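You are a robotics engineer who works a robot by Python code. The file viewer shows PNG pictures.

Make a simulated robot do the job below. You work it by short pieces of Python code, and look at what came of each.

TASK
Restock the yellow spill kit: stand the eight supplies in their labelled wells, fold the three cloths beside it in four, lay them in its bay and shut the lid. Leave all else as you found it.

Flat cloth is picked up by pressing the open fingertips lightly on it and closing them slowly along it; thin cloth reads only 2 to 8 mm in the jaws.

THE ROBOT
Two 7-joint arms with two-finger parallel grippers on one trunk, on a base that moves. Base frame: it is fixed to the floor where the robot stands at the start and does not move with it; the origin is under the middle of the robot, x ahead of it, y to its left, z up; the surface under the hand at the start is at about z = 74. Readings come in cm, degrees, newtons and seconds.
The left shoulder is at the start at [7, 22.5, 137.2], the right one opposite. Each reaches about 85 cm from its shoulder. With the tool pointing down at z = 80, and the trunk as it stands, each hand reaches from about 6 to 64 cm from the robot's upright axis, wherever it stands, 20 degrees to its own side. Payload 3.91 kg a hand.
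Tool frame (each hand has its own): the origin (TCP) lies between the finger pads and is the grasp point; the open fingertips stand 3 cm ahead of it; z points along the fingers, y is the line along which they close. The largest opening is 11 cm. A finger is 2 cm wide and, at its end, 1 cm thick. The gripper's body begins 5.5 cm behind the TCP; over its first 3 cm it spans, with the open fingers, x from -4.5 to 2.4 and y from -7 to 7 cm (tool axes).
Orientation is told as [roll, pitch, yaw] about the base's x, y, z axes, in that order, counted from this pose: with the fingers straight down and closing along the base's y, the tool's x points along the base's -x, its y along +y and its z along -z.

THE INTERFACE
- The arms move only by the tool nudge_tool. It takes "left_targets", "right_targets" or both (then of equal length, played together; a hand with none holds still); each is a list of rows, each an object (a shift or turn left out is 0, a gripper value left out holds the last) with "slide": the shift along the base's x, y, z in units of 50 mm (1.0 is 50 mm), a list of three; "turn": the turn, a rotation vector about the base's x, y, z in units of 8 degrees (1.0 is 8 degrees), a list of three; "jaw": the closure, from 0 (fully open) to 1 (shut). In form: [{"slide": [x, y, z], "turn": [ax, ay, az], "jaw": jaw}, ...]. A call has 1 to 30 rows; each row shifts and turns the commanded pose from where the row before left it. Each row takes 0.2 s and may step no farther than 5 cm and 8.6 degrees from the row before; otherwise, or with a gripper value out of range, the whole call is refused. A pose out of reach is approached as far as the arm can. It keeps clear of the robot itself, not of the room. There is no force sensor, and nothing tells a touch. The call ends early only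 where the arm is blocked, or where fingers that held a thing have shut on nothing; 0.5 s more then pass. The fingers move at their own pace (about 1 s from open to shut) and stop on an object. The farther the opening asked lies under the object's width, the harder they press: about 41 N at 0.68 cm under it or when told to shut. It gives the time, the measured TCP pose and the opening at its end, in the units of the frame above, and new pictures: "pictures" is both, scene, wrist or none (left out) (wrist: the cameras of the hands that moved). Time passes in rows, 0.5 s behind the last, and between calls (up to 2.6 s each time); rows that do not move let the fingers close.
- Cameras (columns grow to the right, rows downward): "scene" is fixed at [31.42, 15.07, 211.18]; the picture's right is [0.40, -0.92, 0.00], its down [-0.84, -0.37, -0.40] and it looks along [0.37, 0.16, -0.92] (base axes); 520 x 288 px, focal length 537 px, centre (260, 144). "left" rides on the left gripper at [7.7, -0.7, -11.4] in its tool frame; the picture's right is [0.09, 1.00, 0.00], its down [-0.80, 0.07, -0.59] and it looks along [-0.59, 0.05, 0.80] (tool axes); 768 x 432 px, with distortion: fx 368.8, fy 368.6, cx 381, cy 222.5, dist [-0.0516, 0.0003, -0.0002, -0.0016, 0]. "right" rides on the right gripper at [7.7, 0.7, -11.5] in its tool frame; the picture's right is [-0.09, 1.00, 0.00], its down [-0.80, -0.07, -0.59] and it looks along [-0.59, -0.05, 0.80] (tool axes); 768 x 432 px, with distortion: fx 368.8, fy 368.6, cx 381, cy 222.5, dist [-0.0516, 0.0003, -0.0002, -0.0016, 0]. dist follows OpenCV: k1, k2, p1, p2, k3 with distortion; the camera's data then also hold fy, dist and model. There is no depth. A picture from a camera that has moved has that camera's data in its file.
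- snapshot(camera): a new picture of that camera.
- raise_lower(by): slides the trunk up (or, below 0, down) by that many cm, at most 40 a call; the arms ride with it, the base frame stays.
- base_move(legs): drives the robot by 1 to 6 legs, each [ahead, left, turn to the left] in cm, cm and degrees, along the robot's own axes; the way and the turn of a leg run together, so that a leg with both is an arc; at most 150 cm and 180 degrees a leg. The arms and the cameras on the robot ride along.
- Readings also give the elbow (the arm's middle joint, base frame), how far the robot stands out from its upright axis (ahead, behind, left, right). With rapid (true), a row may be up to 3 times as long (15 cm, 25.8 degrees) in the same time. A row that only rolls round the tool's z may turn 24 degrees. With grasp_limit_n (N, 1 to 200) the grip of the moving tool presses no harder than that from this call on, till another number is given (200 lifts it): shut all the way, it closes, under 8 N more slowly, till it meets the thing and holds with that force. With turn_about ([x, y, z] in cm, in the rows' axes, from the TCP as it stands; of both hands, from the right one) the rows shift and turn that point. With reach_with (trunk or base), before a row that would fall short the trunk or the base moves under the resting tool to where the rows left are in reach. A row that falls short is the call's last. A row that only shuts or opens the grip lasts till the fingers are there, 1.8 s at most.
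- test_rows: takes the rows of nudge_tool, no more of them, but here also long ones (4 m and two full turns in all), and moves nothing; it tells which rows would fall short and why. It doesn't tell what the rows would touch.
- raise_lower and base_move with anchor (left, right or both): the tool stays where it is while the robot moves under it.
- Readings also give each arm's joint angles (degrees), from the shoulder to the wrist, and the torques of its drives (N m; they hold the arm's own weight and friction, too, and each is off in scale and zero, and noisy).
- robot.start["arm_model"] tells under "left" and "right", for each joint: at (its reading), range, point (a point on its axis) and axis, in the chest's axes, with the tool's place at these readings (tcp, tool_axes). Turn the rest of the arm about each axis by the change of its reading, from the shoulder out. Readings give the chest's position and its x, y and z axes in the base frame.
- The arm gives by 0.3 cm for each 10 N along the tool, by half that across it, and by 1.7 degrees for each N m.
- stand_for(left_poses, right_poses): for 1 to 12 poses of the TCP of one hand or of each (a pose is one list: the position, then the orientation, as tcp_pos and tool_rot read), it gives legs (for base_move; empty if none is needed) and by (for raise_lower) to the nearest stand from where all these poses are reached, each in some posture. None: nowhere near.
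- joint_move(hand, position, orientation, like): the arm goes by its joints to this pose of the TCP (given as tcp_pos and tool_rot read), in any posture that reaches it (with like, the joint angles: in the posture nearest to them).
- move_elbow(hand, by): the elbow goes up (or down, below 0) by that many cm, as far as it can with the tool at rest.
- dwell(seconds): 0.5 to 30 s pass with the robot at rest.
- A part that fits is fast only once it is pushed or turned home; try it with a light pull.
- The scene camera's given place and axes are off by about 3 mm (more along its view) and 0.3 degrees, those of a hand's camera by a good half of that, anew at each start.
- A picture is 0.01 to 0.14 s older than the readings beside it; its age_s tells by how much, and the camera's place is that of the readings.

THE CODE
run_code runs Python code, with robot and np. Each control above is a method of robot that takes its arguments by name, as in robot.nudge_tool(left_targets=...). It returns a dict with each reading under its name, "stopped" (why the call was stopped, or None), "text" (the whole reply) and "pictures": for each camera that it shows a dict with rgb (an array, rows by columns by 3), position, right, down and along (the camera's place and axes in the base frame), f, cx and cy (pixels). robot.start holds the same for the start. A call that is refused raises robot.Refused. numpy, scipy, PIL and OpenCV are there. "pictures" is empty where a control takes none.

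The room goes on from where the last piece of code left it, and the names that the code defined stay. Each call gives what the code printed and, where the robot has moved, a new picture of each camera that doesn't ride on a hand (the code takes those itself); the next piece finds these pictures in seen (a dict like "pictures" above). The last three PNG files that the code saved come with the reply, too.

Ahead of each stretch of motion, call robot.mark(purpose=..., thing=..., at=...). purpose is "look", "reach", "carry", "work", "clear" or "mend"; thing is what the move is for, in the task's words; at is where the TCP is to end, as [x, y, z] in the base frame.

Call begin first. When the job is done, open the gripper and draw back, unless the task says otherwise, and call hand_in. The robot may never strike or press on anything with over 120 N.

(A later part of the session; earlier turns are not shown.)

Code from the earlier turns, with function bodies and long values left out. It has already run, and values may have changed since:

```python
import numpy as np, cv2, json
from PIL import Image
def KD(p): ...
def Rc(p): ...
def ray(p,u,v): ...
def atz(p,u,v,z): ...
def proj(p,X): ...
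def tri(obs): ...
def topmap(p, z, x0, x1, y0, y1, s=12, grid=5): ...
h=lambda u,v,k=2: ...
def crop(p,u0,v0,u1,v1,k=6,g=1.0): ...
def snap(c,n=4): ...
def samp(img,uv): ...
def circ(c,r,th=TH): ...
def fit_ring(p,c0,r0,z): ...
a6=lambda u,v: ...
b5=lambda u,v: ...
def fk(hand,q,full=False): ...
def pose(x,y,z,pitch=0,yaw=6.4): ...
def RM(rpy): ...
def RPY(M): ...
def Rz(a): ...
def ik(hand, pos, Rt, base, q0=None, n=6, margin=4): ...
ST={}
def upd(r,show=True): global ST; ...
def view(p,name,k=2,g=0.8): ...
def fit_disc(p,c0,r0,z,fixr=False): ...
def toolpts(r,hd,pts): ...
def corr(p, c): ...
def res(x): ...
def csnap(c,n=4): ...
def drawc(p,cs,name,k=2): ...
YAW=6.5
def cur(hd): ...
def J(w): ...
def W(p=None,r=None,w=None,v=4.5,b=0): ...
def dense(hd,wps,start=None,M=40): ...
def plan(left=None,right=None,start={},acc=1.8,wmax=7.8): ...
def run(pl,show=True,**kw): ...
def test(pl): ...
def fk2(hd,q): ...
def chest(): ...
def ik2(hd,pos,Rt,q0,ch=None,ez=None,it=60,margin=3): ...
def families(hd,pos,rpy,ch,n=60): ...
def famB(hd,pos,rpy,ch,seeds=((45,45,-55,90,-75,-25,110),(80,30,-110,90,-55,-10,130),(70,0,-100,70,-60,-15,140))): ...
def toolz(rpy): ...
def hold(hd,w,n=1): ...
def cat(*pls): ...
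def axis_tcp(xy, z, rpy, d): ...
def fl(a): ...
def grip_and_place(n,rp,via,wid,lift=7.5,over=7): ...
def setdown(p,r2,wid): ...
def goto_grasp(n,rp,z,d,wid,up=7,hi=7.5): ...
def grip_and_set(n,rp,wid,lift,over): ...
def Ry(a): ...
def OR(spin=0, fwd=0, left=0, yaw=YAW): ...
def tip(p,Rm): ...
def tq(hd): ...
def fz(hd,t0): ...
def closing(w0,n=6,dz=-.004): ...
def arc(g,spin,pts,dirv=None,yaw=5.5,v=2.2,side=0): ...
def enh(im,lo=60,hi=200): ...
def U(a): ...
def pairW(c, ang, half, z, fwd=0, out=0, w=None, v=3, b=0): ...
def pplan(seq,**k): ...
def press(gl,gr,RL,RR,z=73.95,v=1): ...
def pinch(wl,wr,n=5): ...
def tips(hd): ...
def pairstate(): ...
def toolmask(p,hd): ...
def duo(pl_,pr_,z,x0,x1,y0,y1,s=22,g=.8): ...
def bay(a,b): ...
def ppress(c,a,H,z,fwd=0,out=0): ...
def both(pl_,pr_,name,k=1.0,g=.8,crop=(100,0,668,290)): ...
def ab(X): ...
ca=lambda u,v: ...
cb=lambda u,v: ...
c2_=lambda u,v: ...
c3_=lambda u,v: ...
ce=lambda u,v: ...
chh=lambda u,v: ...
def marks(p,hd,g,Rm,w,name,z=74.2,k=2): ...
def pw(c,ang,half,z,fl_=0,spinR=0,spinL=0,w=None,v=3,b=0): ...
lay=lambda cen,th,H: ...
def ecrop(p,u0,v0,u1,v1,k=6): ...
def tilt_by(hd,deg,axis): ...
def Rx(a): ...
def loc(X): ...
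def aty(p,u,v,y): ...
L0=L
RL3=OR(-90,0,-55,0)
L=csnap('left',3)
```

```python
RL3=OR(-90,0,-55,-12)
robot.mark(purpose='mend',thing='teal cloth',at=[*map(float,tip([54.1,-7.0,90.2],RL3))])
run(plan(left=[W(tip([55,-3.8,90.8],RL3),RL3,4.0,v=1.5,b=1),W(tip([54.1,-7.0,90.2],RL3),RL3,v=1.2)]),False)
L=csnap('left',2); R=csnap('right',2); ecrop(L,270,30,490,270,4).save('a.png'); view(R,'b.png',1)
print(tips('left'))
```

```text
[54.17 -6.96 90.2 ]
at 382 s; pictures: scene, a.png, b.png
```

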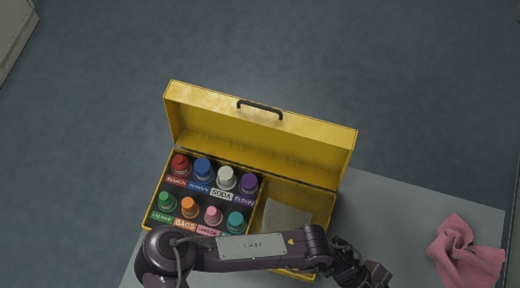

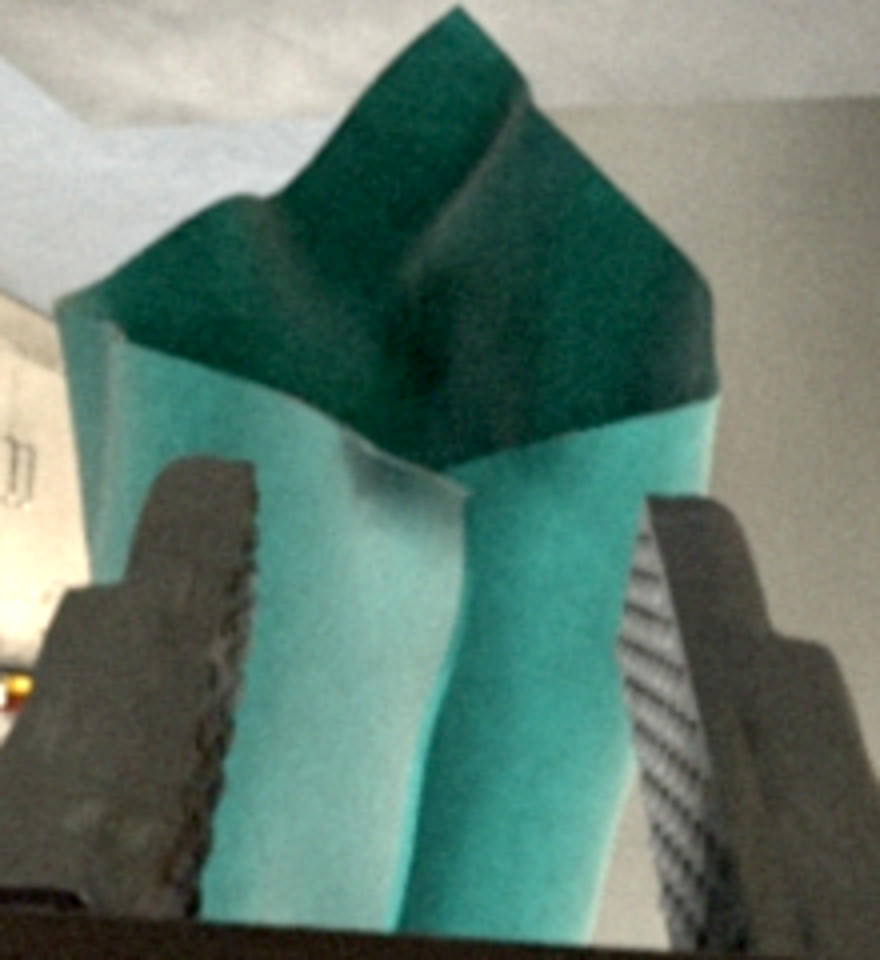

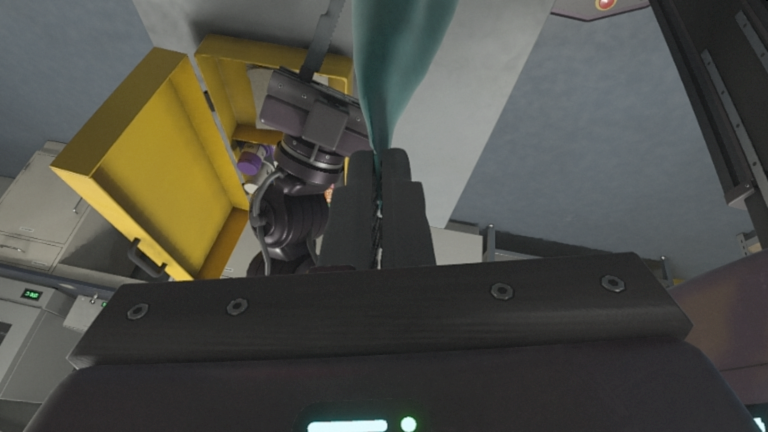

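```python
print(tri([(L0,379,140.5),(L,386.8,153)]), tri([(L0,382,123.5),(L,270+718/4,30+395/4)]))
for y in(-3,-5,-7,-9): X=aty(L,386.8,153,y); print(X.round(1),(cur('left')[1].T@(X-tips('left'))).round(1))
```

```text
(array([54.74, -3.76, 90.18]), [array([ 0.1, -1.7]), array([0.1, 2.4])]) (array([ 56.95, -11.22,  87.43]), [array([ 0.1, -0.9]), array([-0. ,  1.2])])
[54.8 -3.  90.2] [ 2.3 -0.2 -3.3]
[54.5 -5.  89.9] [ 1.4 -0.  -1.5]
[54.2 -7.  89.6] [0.5 0.1 0.4]
[53.9 -9.  89.2] [-0.4  0.2  2.2]
at 382 s; pictures: none, as the robot has not moved
```

```python
run(dict(left_targets=[{'jaw':1}]),False); print(ST['left_opening'])
L=csnap('left',2); ecrop(L,270,30,490,270,4).save('a.png')
```

```text
0.2
at 384 s; pictures: scene, a.png
```

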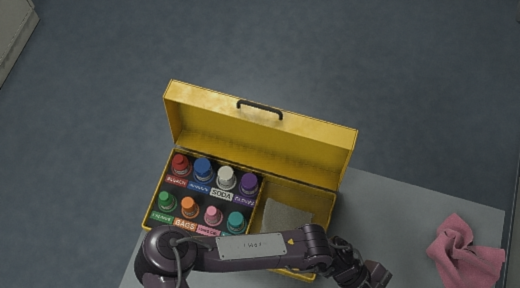

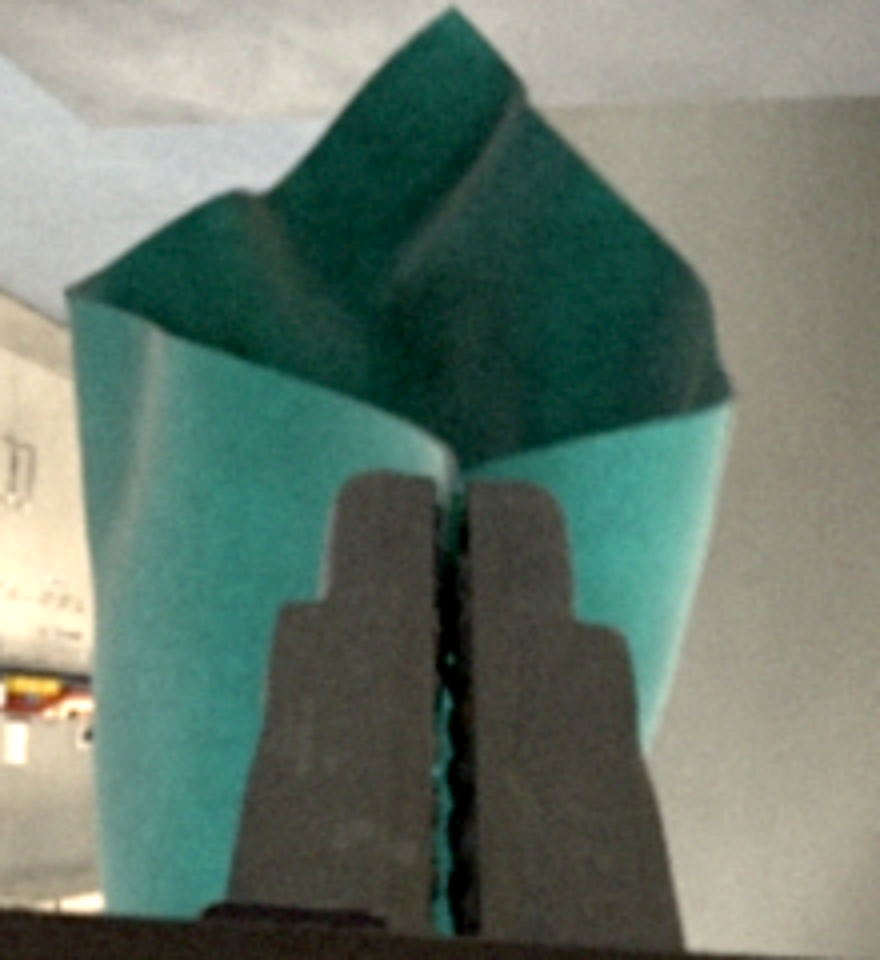

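```python
import linecache
ex=U(YAW); c0=np.array([48,-4.6])
robot.mark(purpose='mend',thing='teal cloth',at=[47,6.2,103.0])
fin=pw(c0,YAW,10.7,100,0,0,0,v=3)
RLm=OR(-90,0,-25,-3); RRm=OR(97,2,12,6)
pl=plan(left=[W(tip([50.5,2.5,95],RLm),RLm,v=3,b=3),fin[0]],right=[W(tip([50,-14,107.5],RRm),RRm,v=3,b=3),fin[1]])
t_=test(pl)
if 'every row' in t_:
    run(pl,False); print(ST['left_opening'],ST['right_opening'])
    L=csnap('left',2); R=csnap('right',2); both(L,R,'a.png')
```

```text
10 rows: every row is in reach
0.2 0.2
at 387 s; pictures: scene, a.png
```

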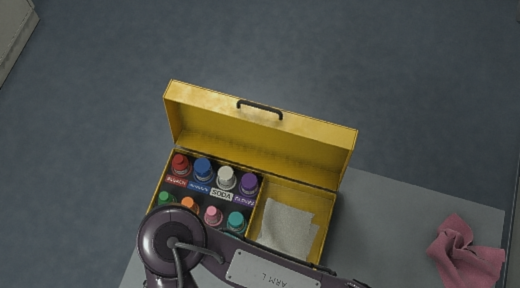

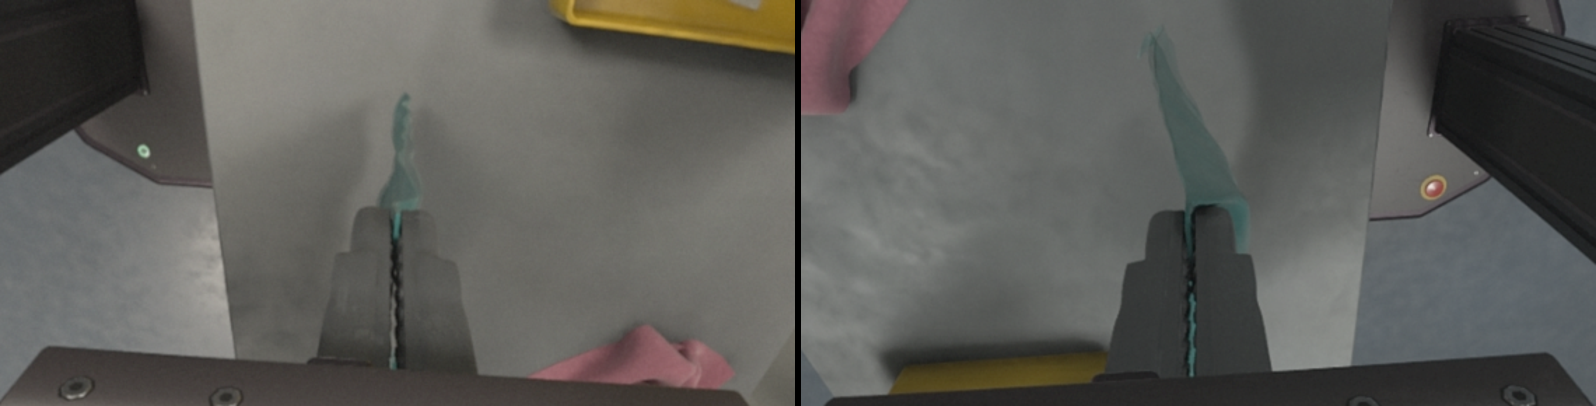

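```python
L=csnap('left',3); R=csnap('right',3)
a_=ecrop(L,310,0,450,270,4); b_=ecrop(R,310,0,450,270,4)
im=Image.new('RGB',(a_.width+b_.width+6,b_.height)); im.paste(a_,(0,0)); im.paste(b_,(a_.width+6,0)); im.save('a.png')
print({k:np.round(v,1) for k,v in ST.items() if 'elbow' in k or 'joint a' in k})
```

```text
{'left_joint angles': array([ 115. ,   27.1, -108.4,  128.4,  -71.4,   13.1,   99.8]), 'left_elbow': array([ 42.2,  33.2, 137.9]), 'right_joint angles': array([ 119.3,   42.7, -114.7,  134.5,  -72.1,   12.4,   89. ]), 'right_elbow': array([ 46. , -42.8, 137.5])}
at 388 s; pictures: a.png
```

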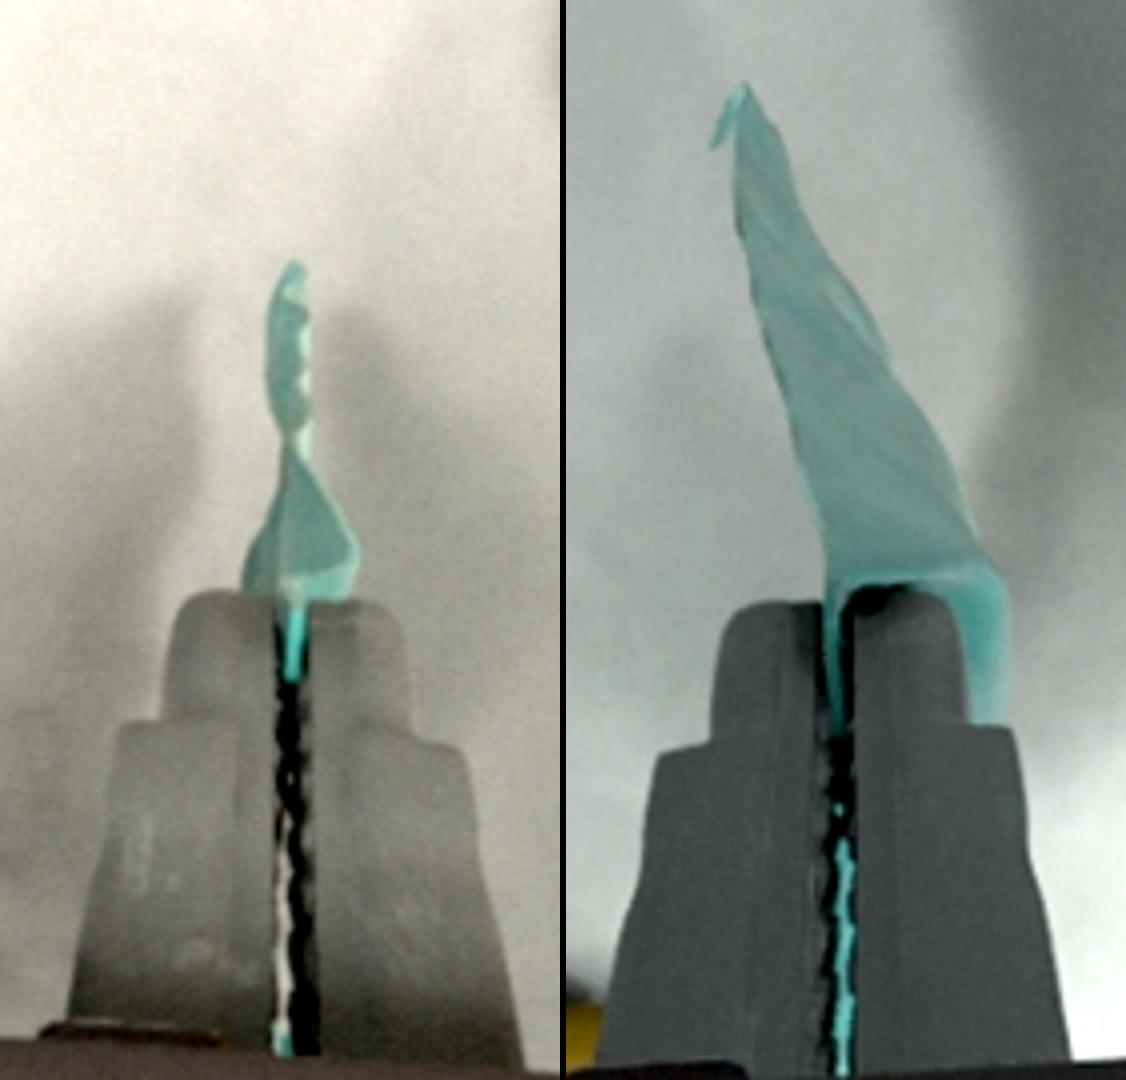

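```python
c0=np.array([48,-4.4])
for s1,s2 in((-70,-95),(-65,-80),(-60,-65)):
    seq=[pw(c0-ex*4.0,YAW,10.8,99.3,0,s1*.8,v=2,b=.7),pw(c0-ex*1.5,YAW,10.9,95.5,0,s1,v=2.5,b=1),pw(c0+ex*16.7,YAW,11.0,77.3,-6,s2,v=3,b=1.5),pw(c0+ex*20.2,YAW,11.0,74.9,-10,s2,v=2)]
    pl=pplan(seq); t=test(pl)
    if 'every row' in t: break
print(s1,s2); assert 'every row' in t
robot.mark(purpose='work',thing='teal cloth',at=fl([*(c0+ex*20.2),77.9]))
run(pl,False); view(csnap('left',2),'a.png');view(csnap('right',2),'b.png')
```

```text
22 rows: every row is in reach
-70 -95
at 393 s; pictures: scene, a.png, b.png
```

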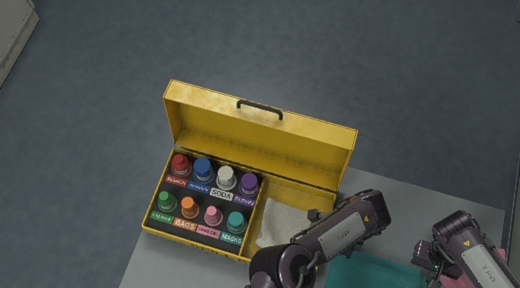

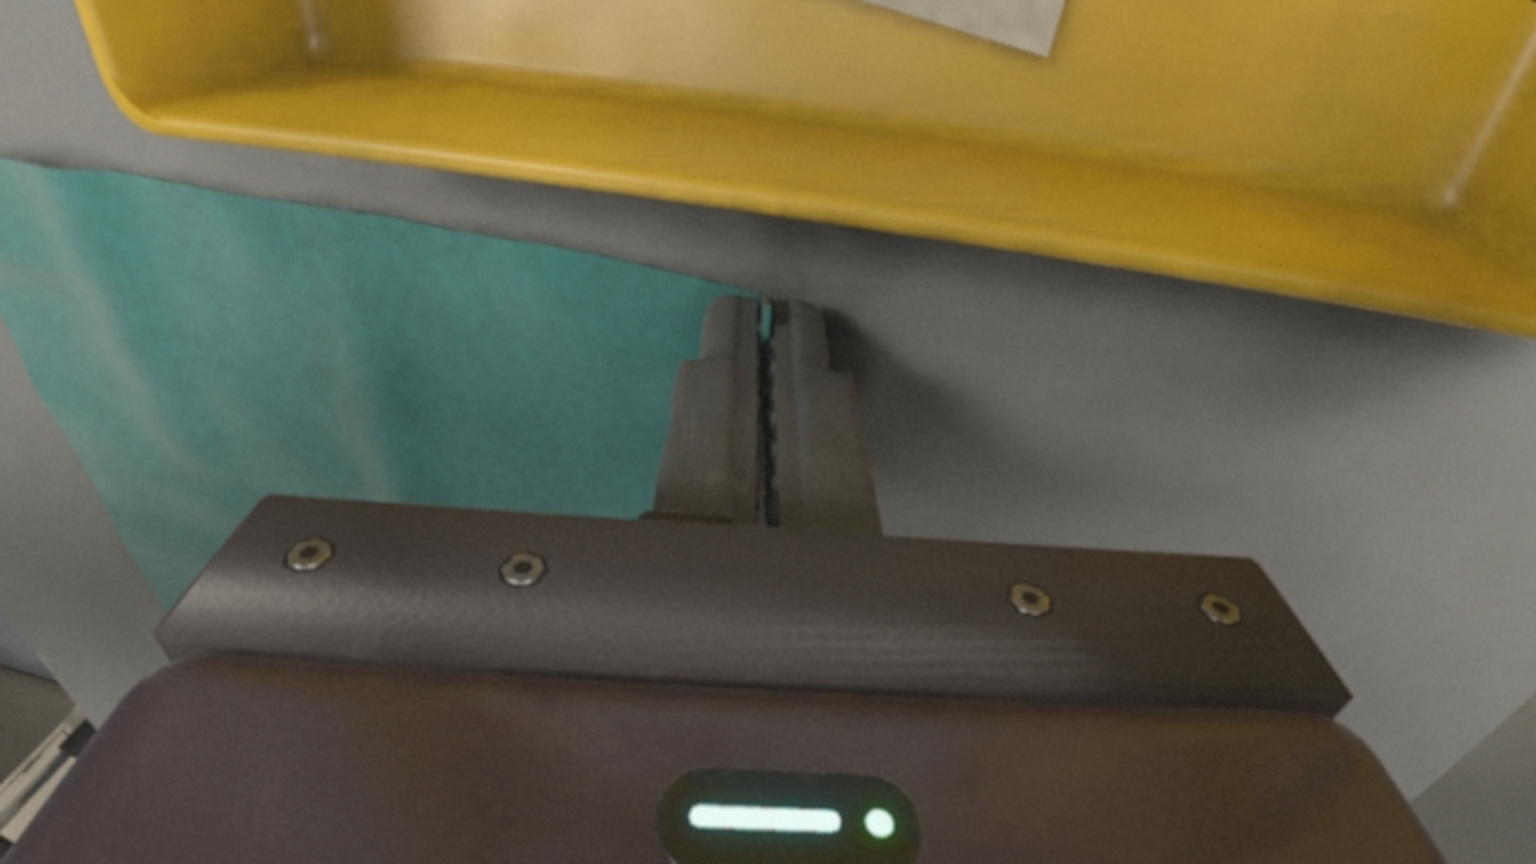

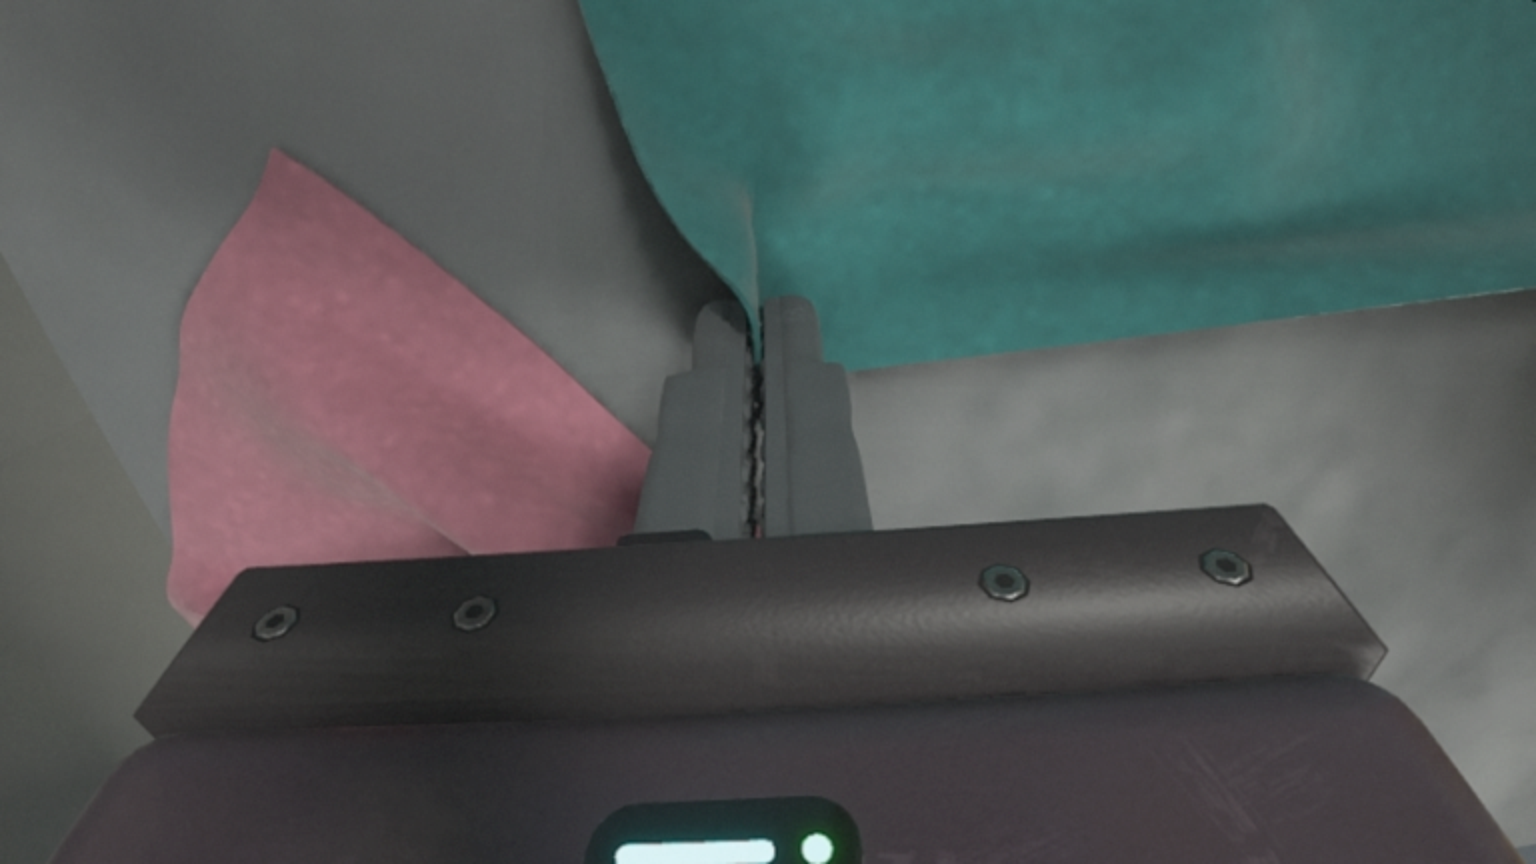

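```python
robot.mark(purpose='clear',thing='teal cloth',at=[58,8,88.0])
run({'left_targets':[{'jaw':J(2.2)}],'right_targets':[{'jaw':J(2.2)}]},False)
ey=U(YAW+90)
seq=[pw(c0+ex*21.4-ey*.6,YAW,11.6,75.6,-8,-95,v=1.2,b=.5),pw(c0+ex*21.6-ey*.7,YAW,11.7,79,-4,-85,v=2.5,b=2),pw(c0+ex*9.5,YAW,10.8,86,0,0,w=4.0,v=4)]
pl=pplan(seq); t=test(pl); assert 'every row' in t
run(pl,False); L,R=csnap('left',3),csnap('right',3); view(L,'b.png',1);view(R,'c.png',1); duo(L,R,74.15,40,74,-22,14,s=21).save('a.png')
```

```text
16 rows: every row is in reach
at 399 s; pictures: scene, b.png, c.png, a.png
```

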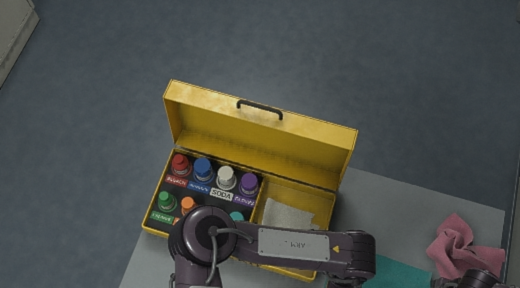

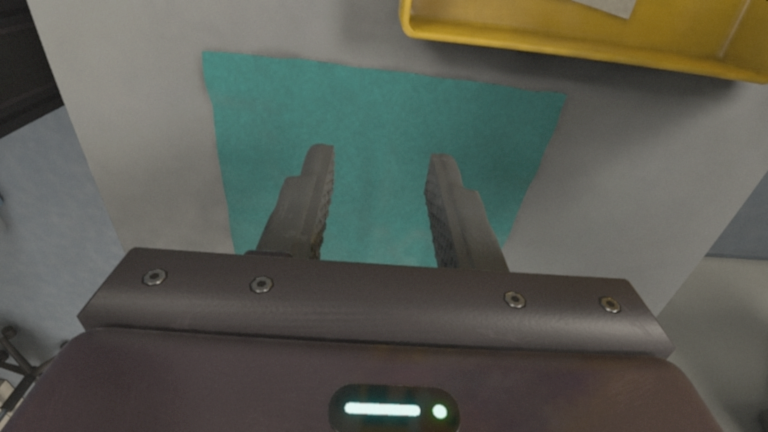

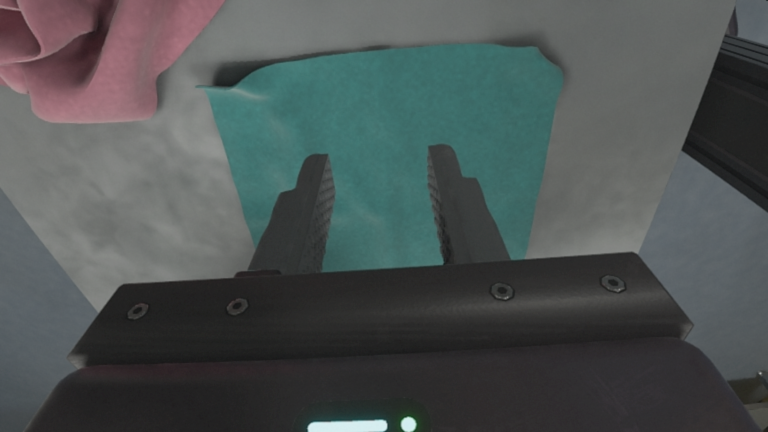

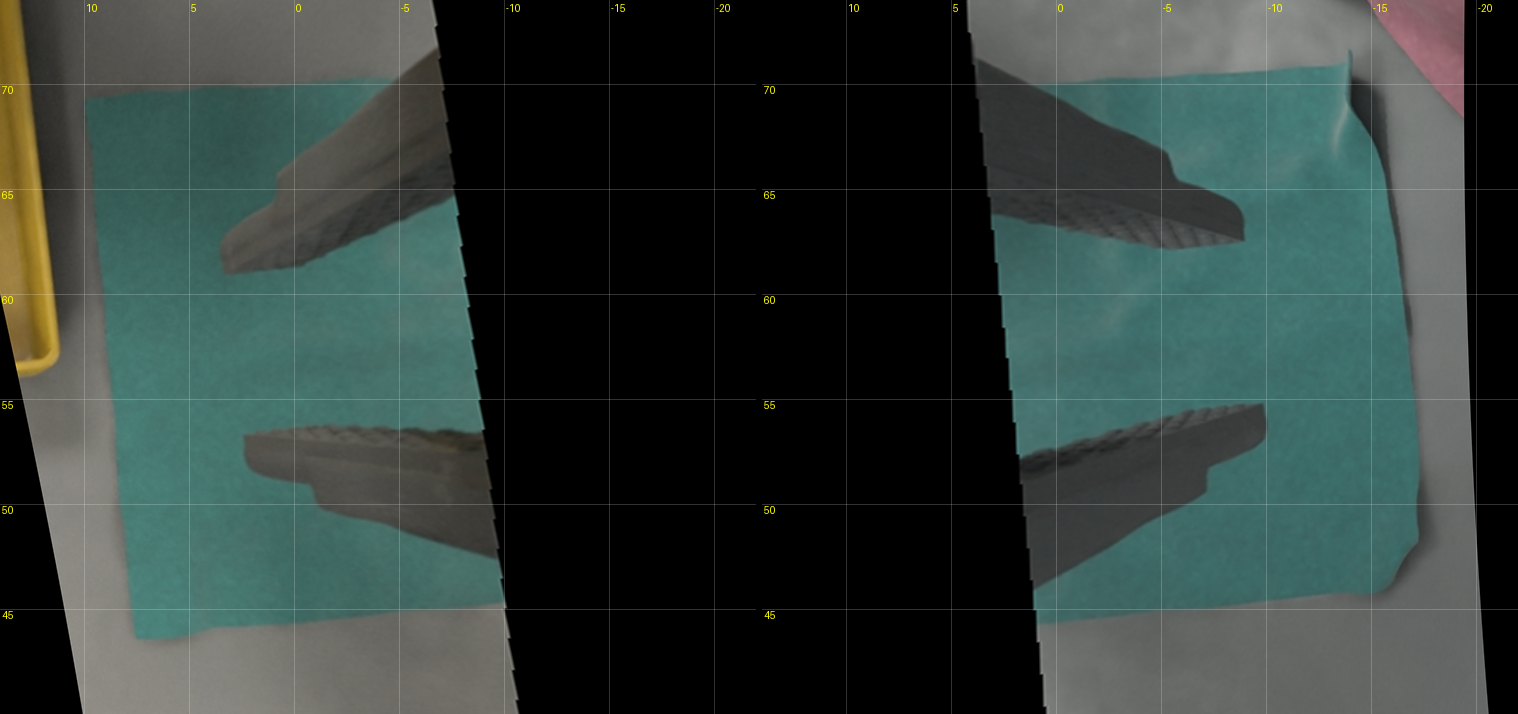

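```python
gl=np.array([56.63,6.95]);gr=np.array([58.27,-14.8]); cm=(gl+gr)/2; am=4.3; hm=np.linalg.norm(gl-gr)/2
cen=np.array([55.,-8.0]);th=45;u=U(th)
t=test(pplan([pairW(cm,am,hm,74),pairW(cm,am,hm,86,b=3),pairW(cen-u*6.5,th,hm,88.5)]+lay(cen,th,hm)+[pairW(cen+u*8.0,th,hm,77.5,-6)])); assert 'every row' in t
robot.mark(purpose='work',thing='teal cloth',at=fl([*gl,77.2]))
run(pplan([pairW(cm,am,hm,78,w=4.0,b=1),pairW(cm,am,hm,75.2,v=2)]),False)
ppress(cm,am,hm,73.88); pinch(4,4)
both(csnap('left',2),csnap('right',2),'a.png')
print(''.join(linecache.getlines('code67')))
```

```text
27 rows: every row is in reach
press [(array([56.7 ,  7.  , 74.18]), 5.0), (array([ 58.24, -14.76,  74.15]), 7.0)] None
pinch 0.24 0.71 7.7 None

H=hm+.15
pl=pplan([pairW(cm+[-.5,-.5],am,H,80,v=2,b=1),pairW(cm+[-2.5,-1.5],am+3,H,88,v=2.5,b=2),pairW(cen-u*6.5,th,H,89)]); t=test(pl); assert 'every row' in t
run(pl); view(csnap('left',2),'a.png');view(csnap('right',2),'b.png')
at 410 s; pictures: scene, a.png
```

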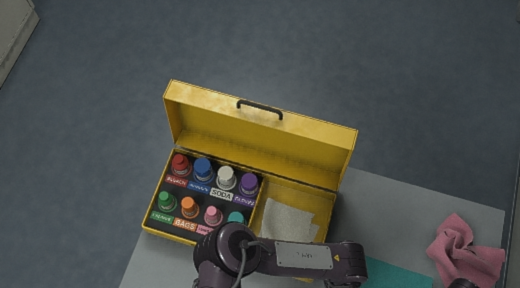

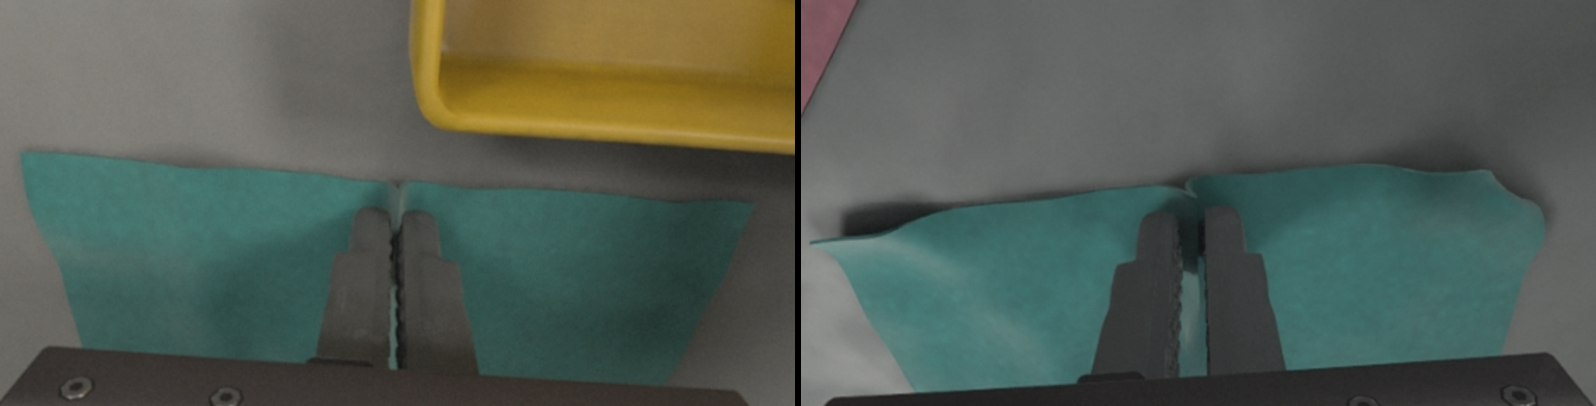

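```python
H=hm+.15
pl=pplan([pairW(cm,am,hm,74.6,w=0,v=.4),pairW(cm+[-.5,-.5],am,H,80,v=2,b=1),pairW(cm+[-2.5,-1.5],am+3,H,88,v=2.5,b=2),pairW(cen-u*6.5,th,H,89)]); t=test(pl); assert 'every row' in t
run(pl,False); print(ST['left_opening'],ST['right_opening']); both(csnap('left',2),csnap('right',2),'a.png')
```

```text
14 rows: every row is in reach
STOPPED stopped in row 5 (right hand): the held thing left the tool; the commanded pose is now the measured one
0.24 0.0
at 411 s; pictures: scene, a.png
```

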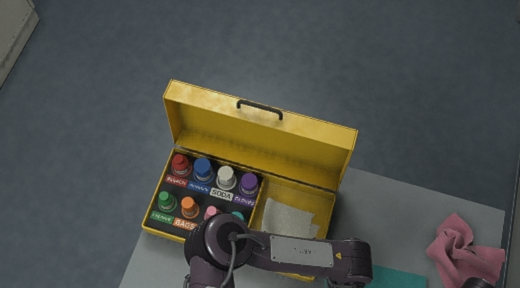

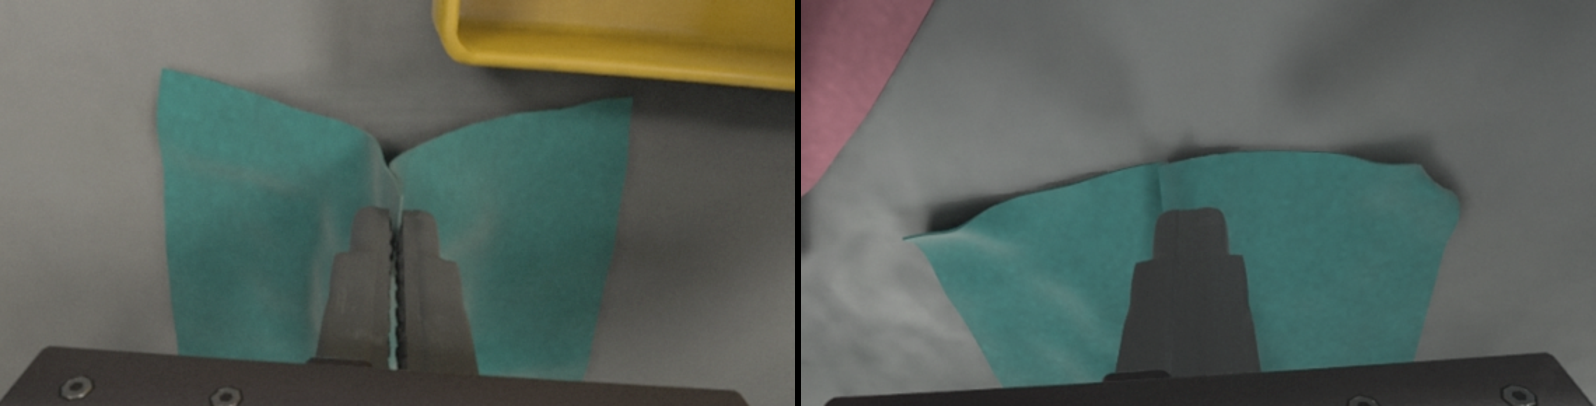

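```python
L,R=csnap('left',3),csnap('right',3); print(tips('left'),tips('right'))
duo(L,R,74.15,42,74,-22,14,s=21).save('a.png'); ecrop(R,280,80,480,200,6).save('b.png')
```

```text
[55.92  6.61 79.25] [ 57.65 -15.51  79.26]
at 411 s; pictures: a.png, b.png
```

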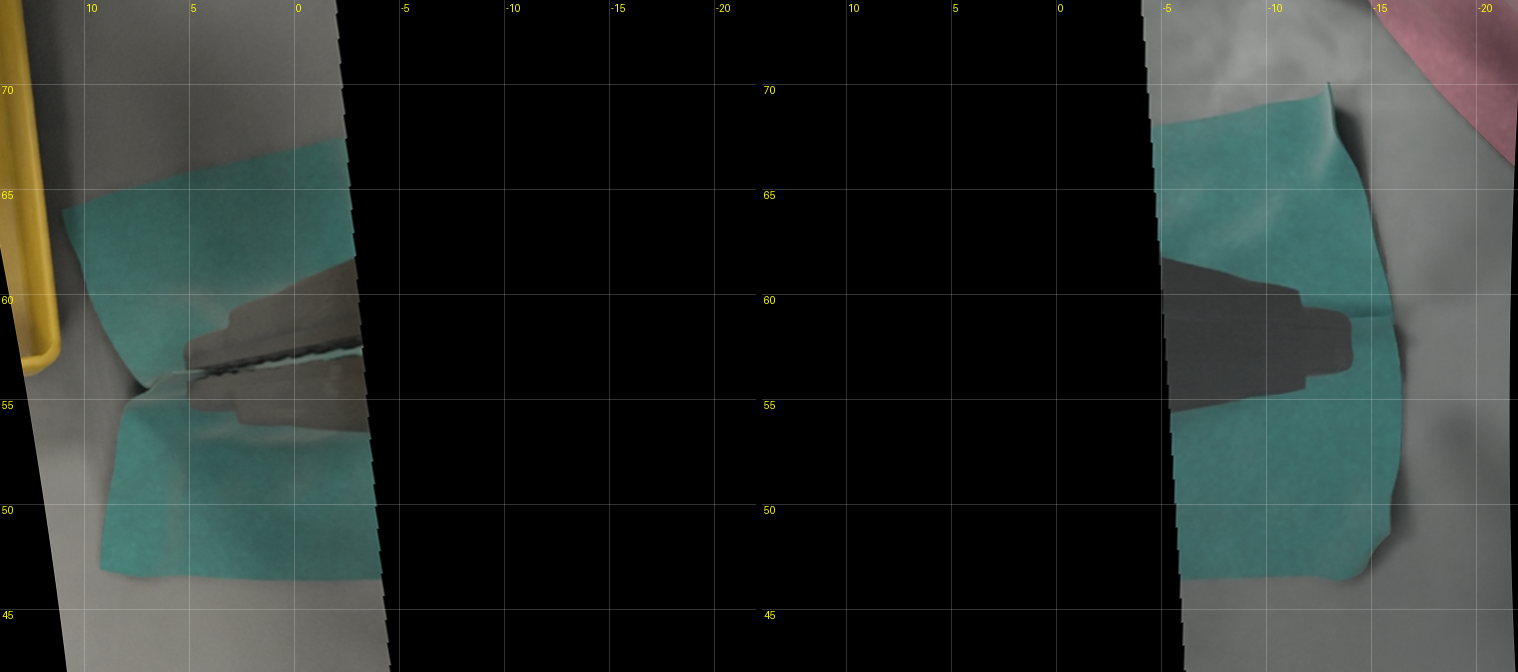

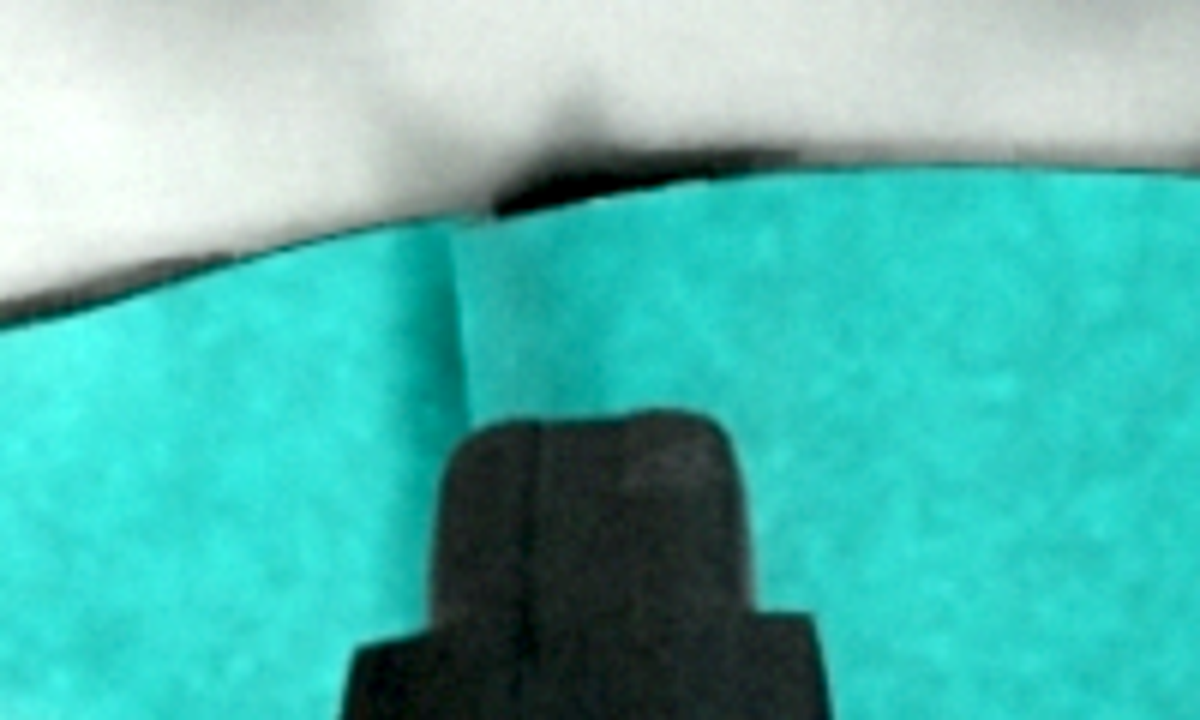

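```python
gr=np.array([58.0,-14.2]); RR=OR(90,0,0,am)
robot.mark(purpose='mend',thing='teal cloth',at=fl([*gr,77.2]))
run(plan(right=[W(tip([*gr,78.5],RR),RR,4.6,v=.5,b=0),W(tip([*gr,75.2],RR),RR,v=1.5)]),False); print(ST['right_opening'])
press(None,gr,None,RR,z=73.92); pinch(None,4.6,6)
R=csnap('right',2); ecrop(R,280,80,480,270,5).save('b.png')
```

```text
4.62
press [(82.27, 1.0), (77.15, 7.9)] None
pinch 0.24 0.27 3.5 None
at 417 s; pictures: scene, b.png
```

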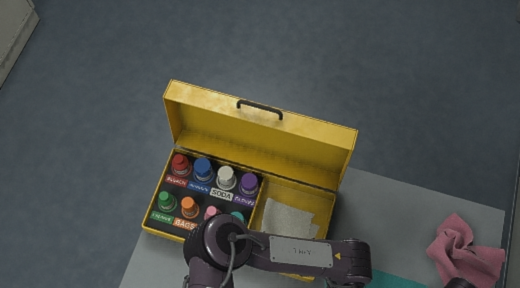

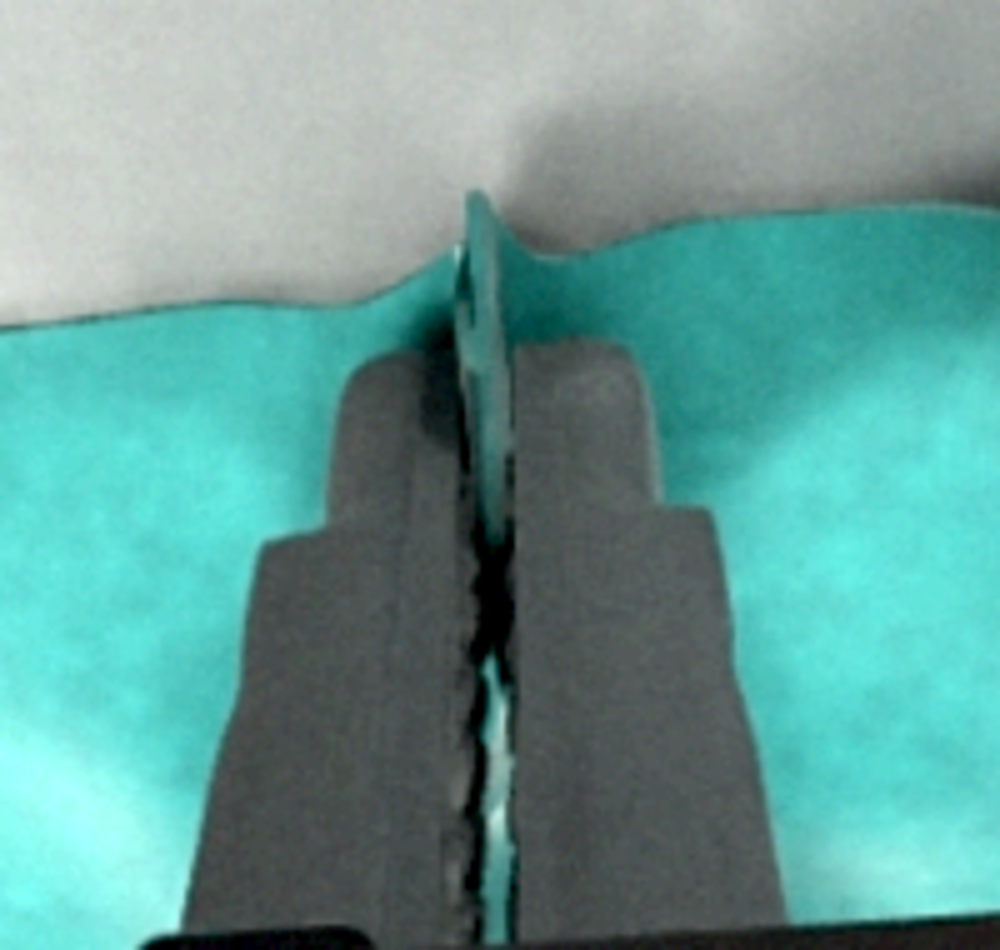

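```python
H=hm+.1
robot.mark(purpose='work',thing='teal cloth',at=fl([*(cen+u*6.6+U(th+90)*H),77.9]))
pl=pplan([pairW(cm+[-.8,-.3],am,H-.1,80.5,v=1.8,b=1),pairW(cm+[-2.5,-1.5],am+3,H,88,v=2.5,b=2),pairW(cen-u*6.5,th,H,89)]); t=test(pl); assert 'every row' in t
run(pl,False); print(ST['left_opening'],ST['right_opening']); both(csnap('left',2),csnap('right',2),'a.png')
```

```text
14 rows: every row is in reach
0.24 0.24
at 421 s; pictures: scene, a.png
```

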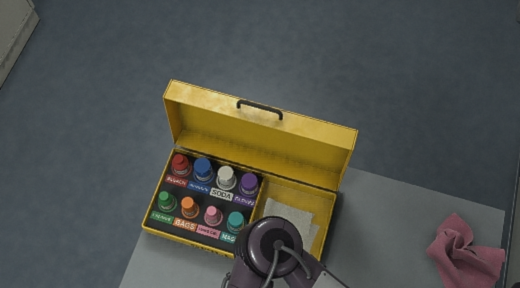

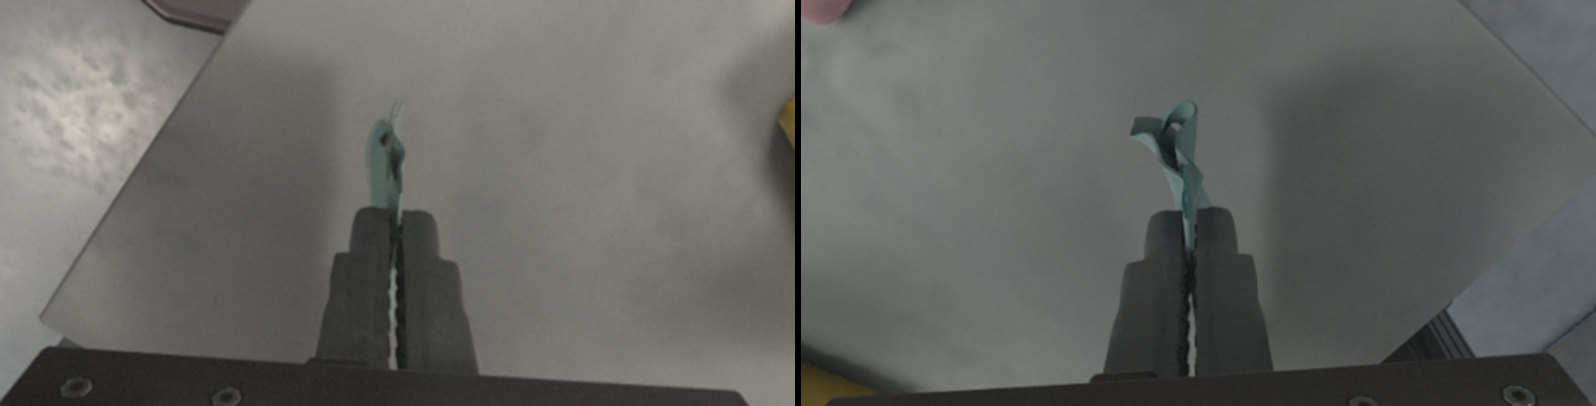

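```python
L=csnap('left',3); R=csnap('right',3)
a_=ecrop(L,330,50,430,170,7); b_=ecrop(R,320,50,420,170,7)
im=Image.new('RGB',(a_.width+b_.width+6,b_.height)); im.paste(a_,(0,0)); im.paste(b_,(a_.width+6,0)); im.save('a.png')
```

```text
at 421 s; pictures: a.png
```

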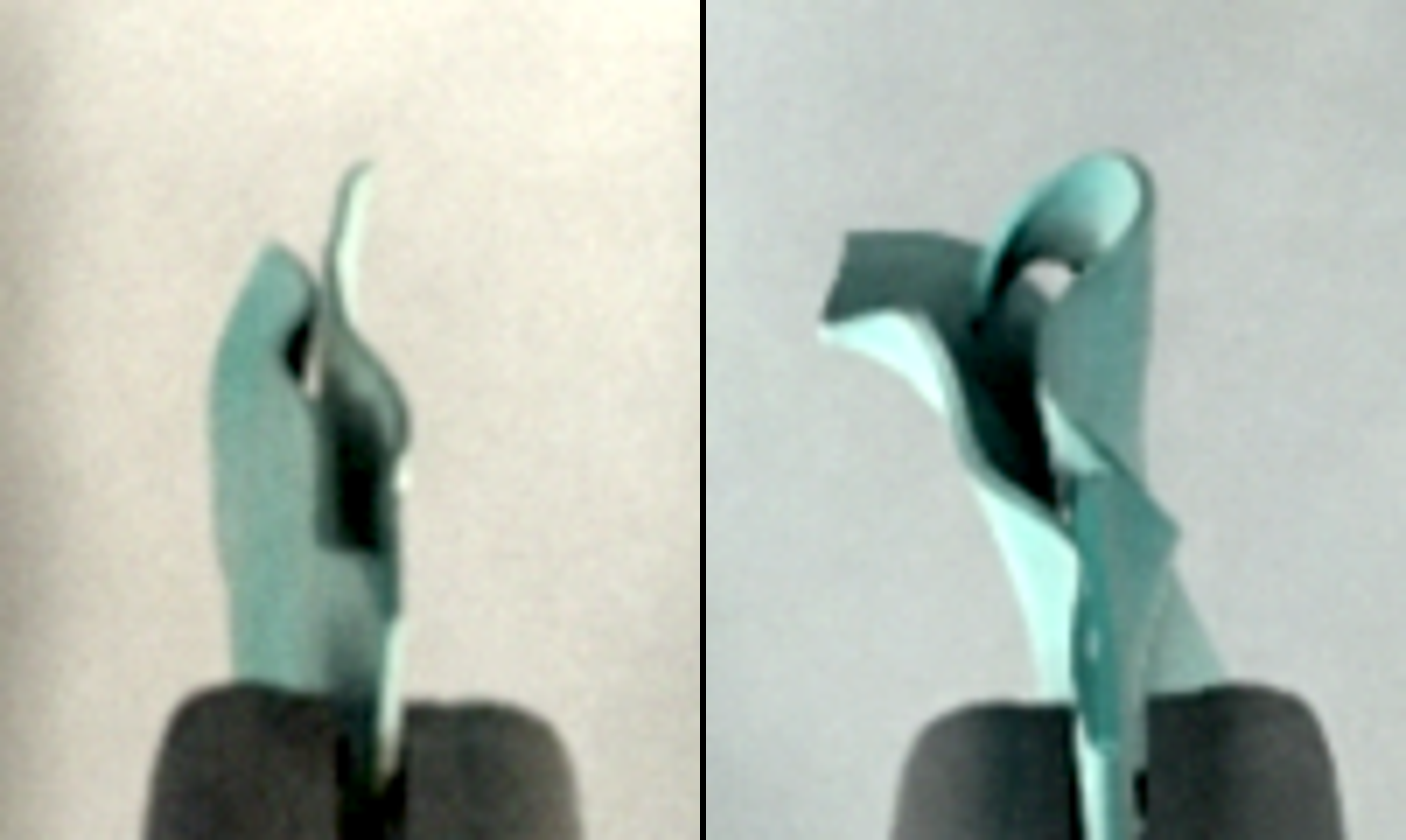

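```python
seq=lay(cen,th,H); out=[pairW(cen+u*7.8,th,H,77.5,-6,v=1.5,b=1),pairW(cen+u*4,th-12,H-1,84,0,v=3)]
t=test(pplan(seq+out)); assert 'every row' in t
run(pplan(seq),False); run({'left_targets':[{'jaw':J(2.2)}],'right_targets':[{'jaw':J(2.2)}]},False)
robot.mark(purpose='clear',thing='teal cloth',at=fl([*(cen+u*4+U(th+78)*(H-1)),87]))
run(pplan(out),False)
Ls,Rs=csnap('left',3),csnap('right',3); view(Ls,'b.png',1);view(Rs,'c.png',1); duo(Ls,Rs,74.3,38,72,-25,9).save('a.png')
```

```text
16 rows: every row is in reach
at 428 s; pictures: scene, b.png, c.png, a.png
```

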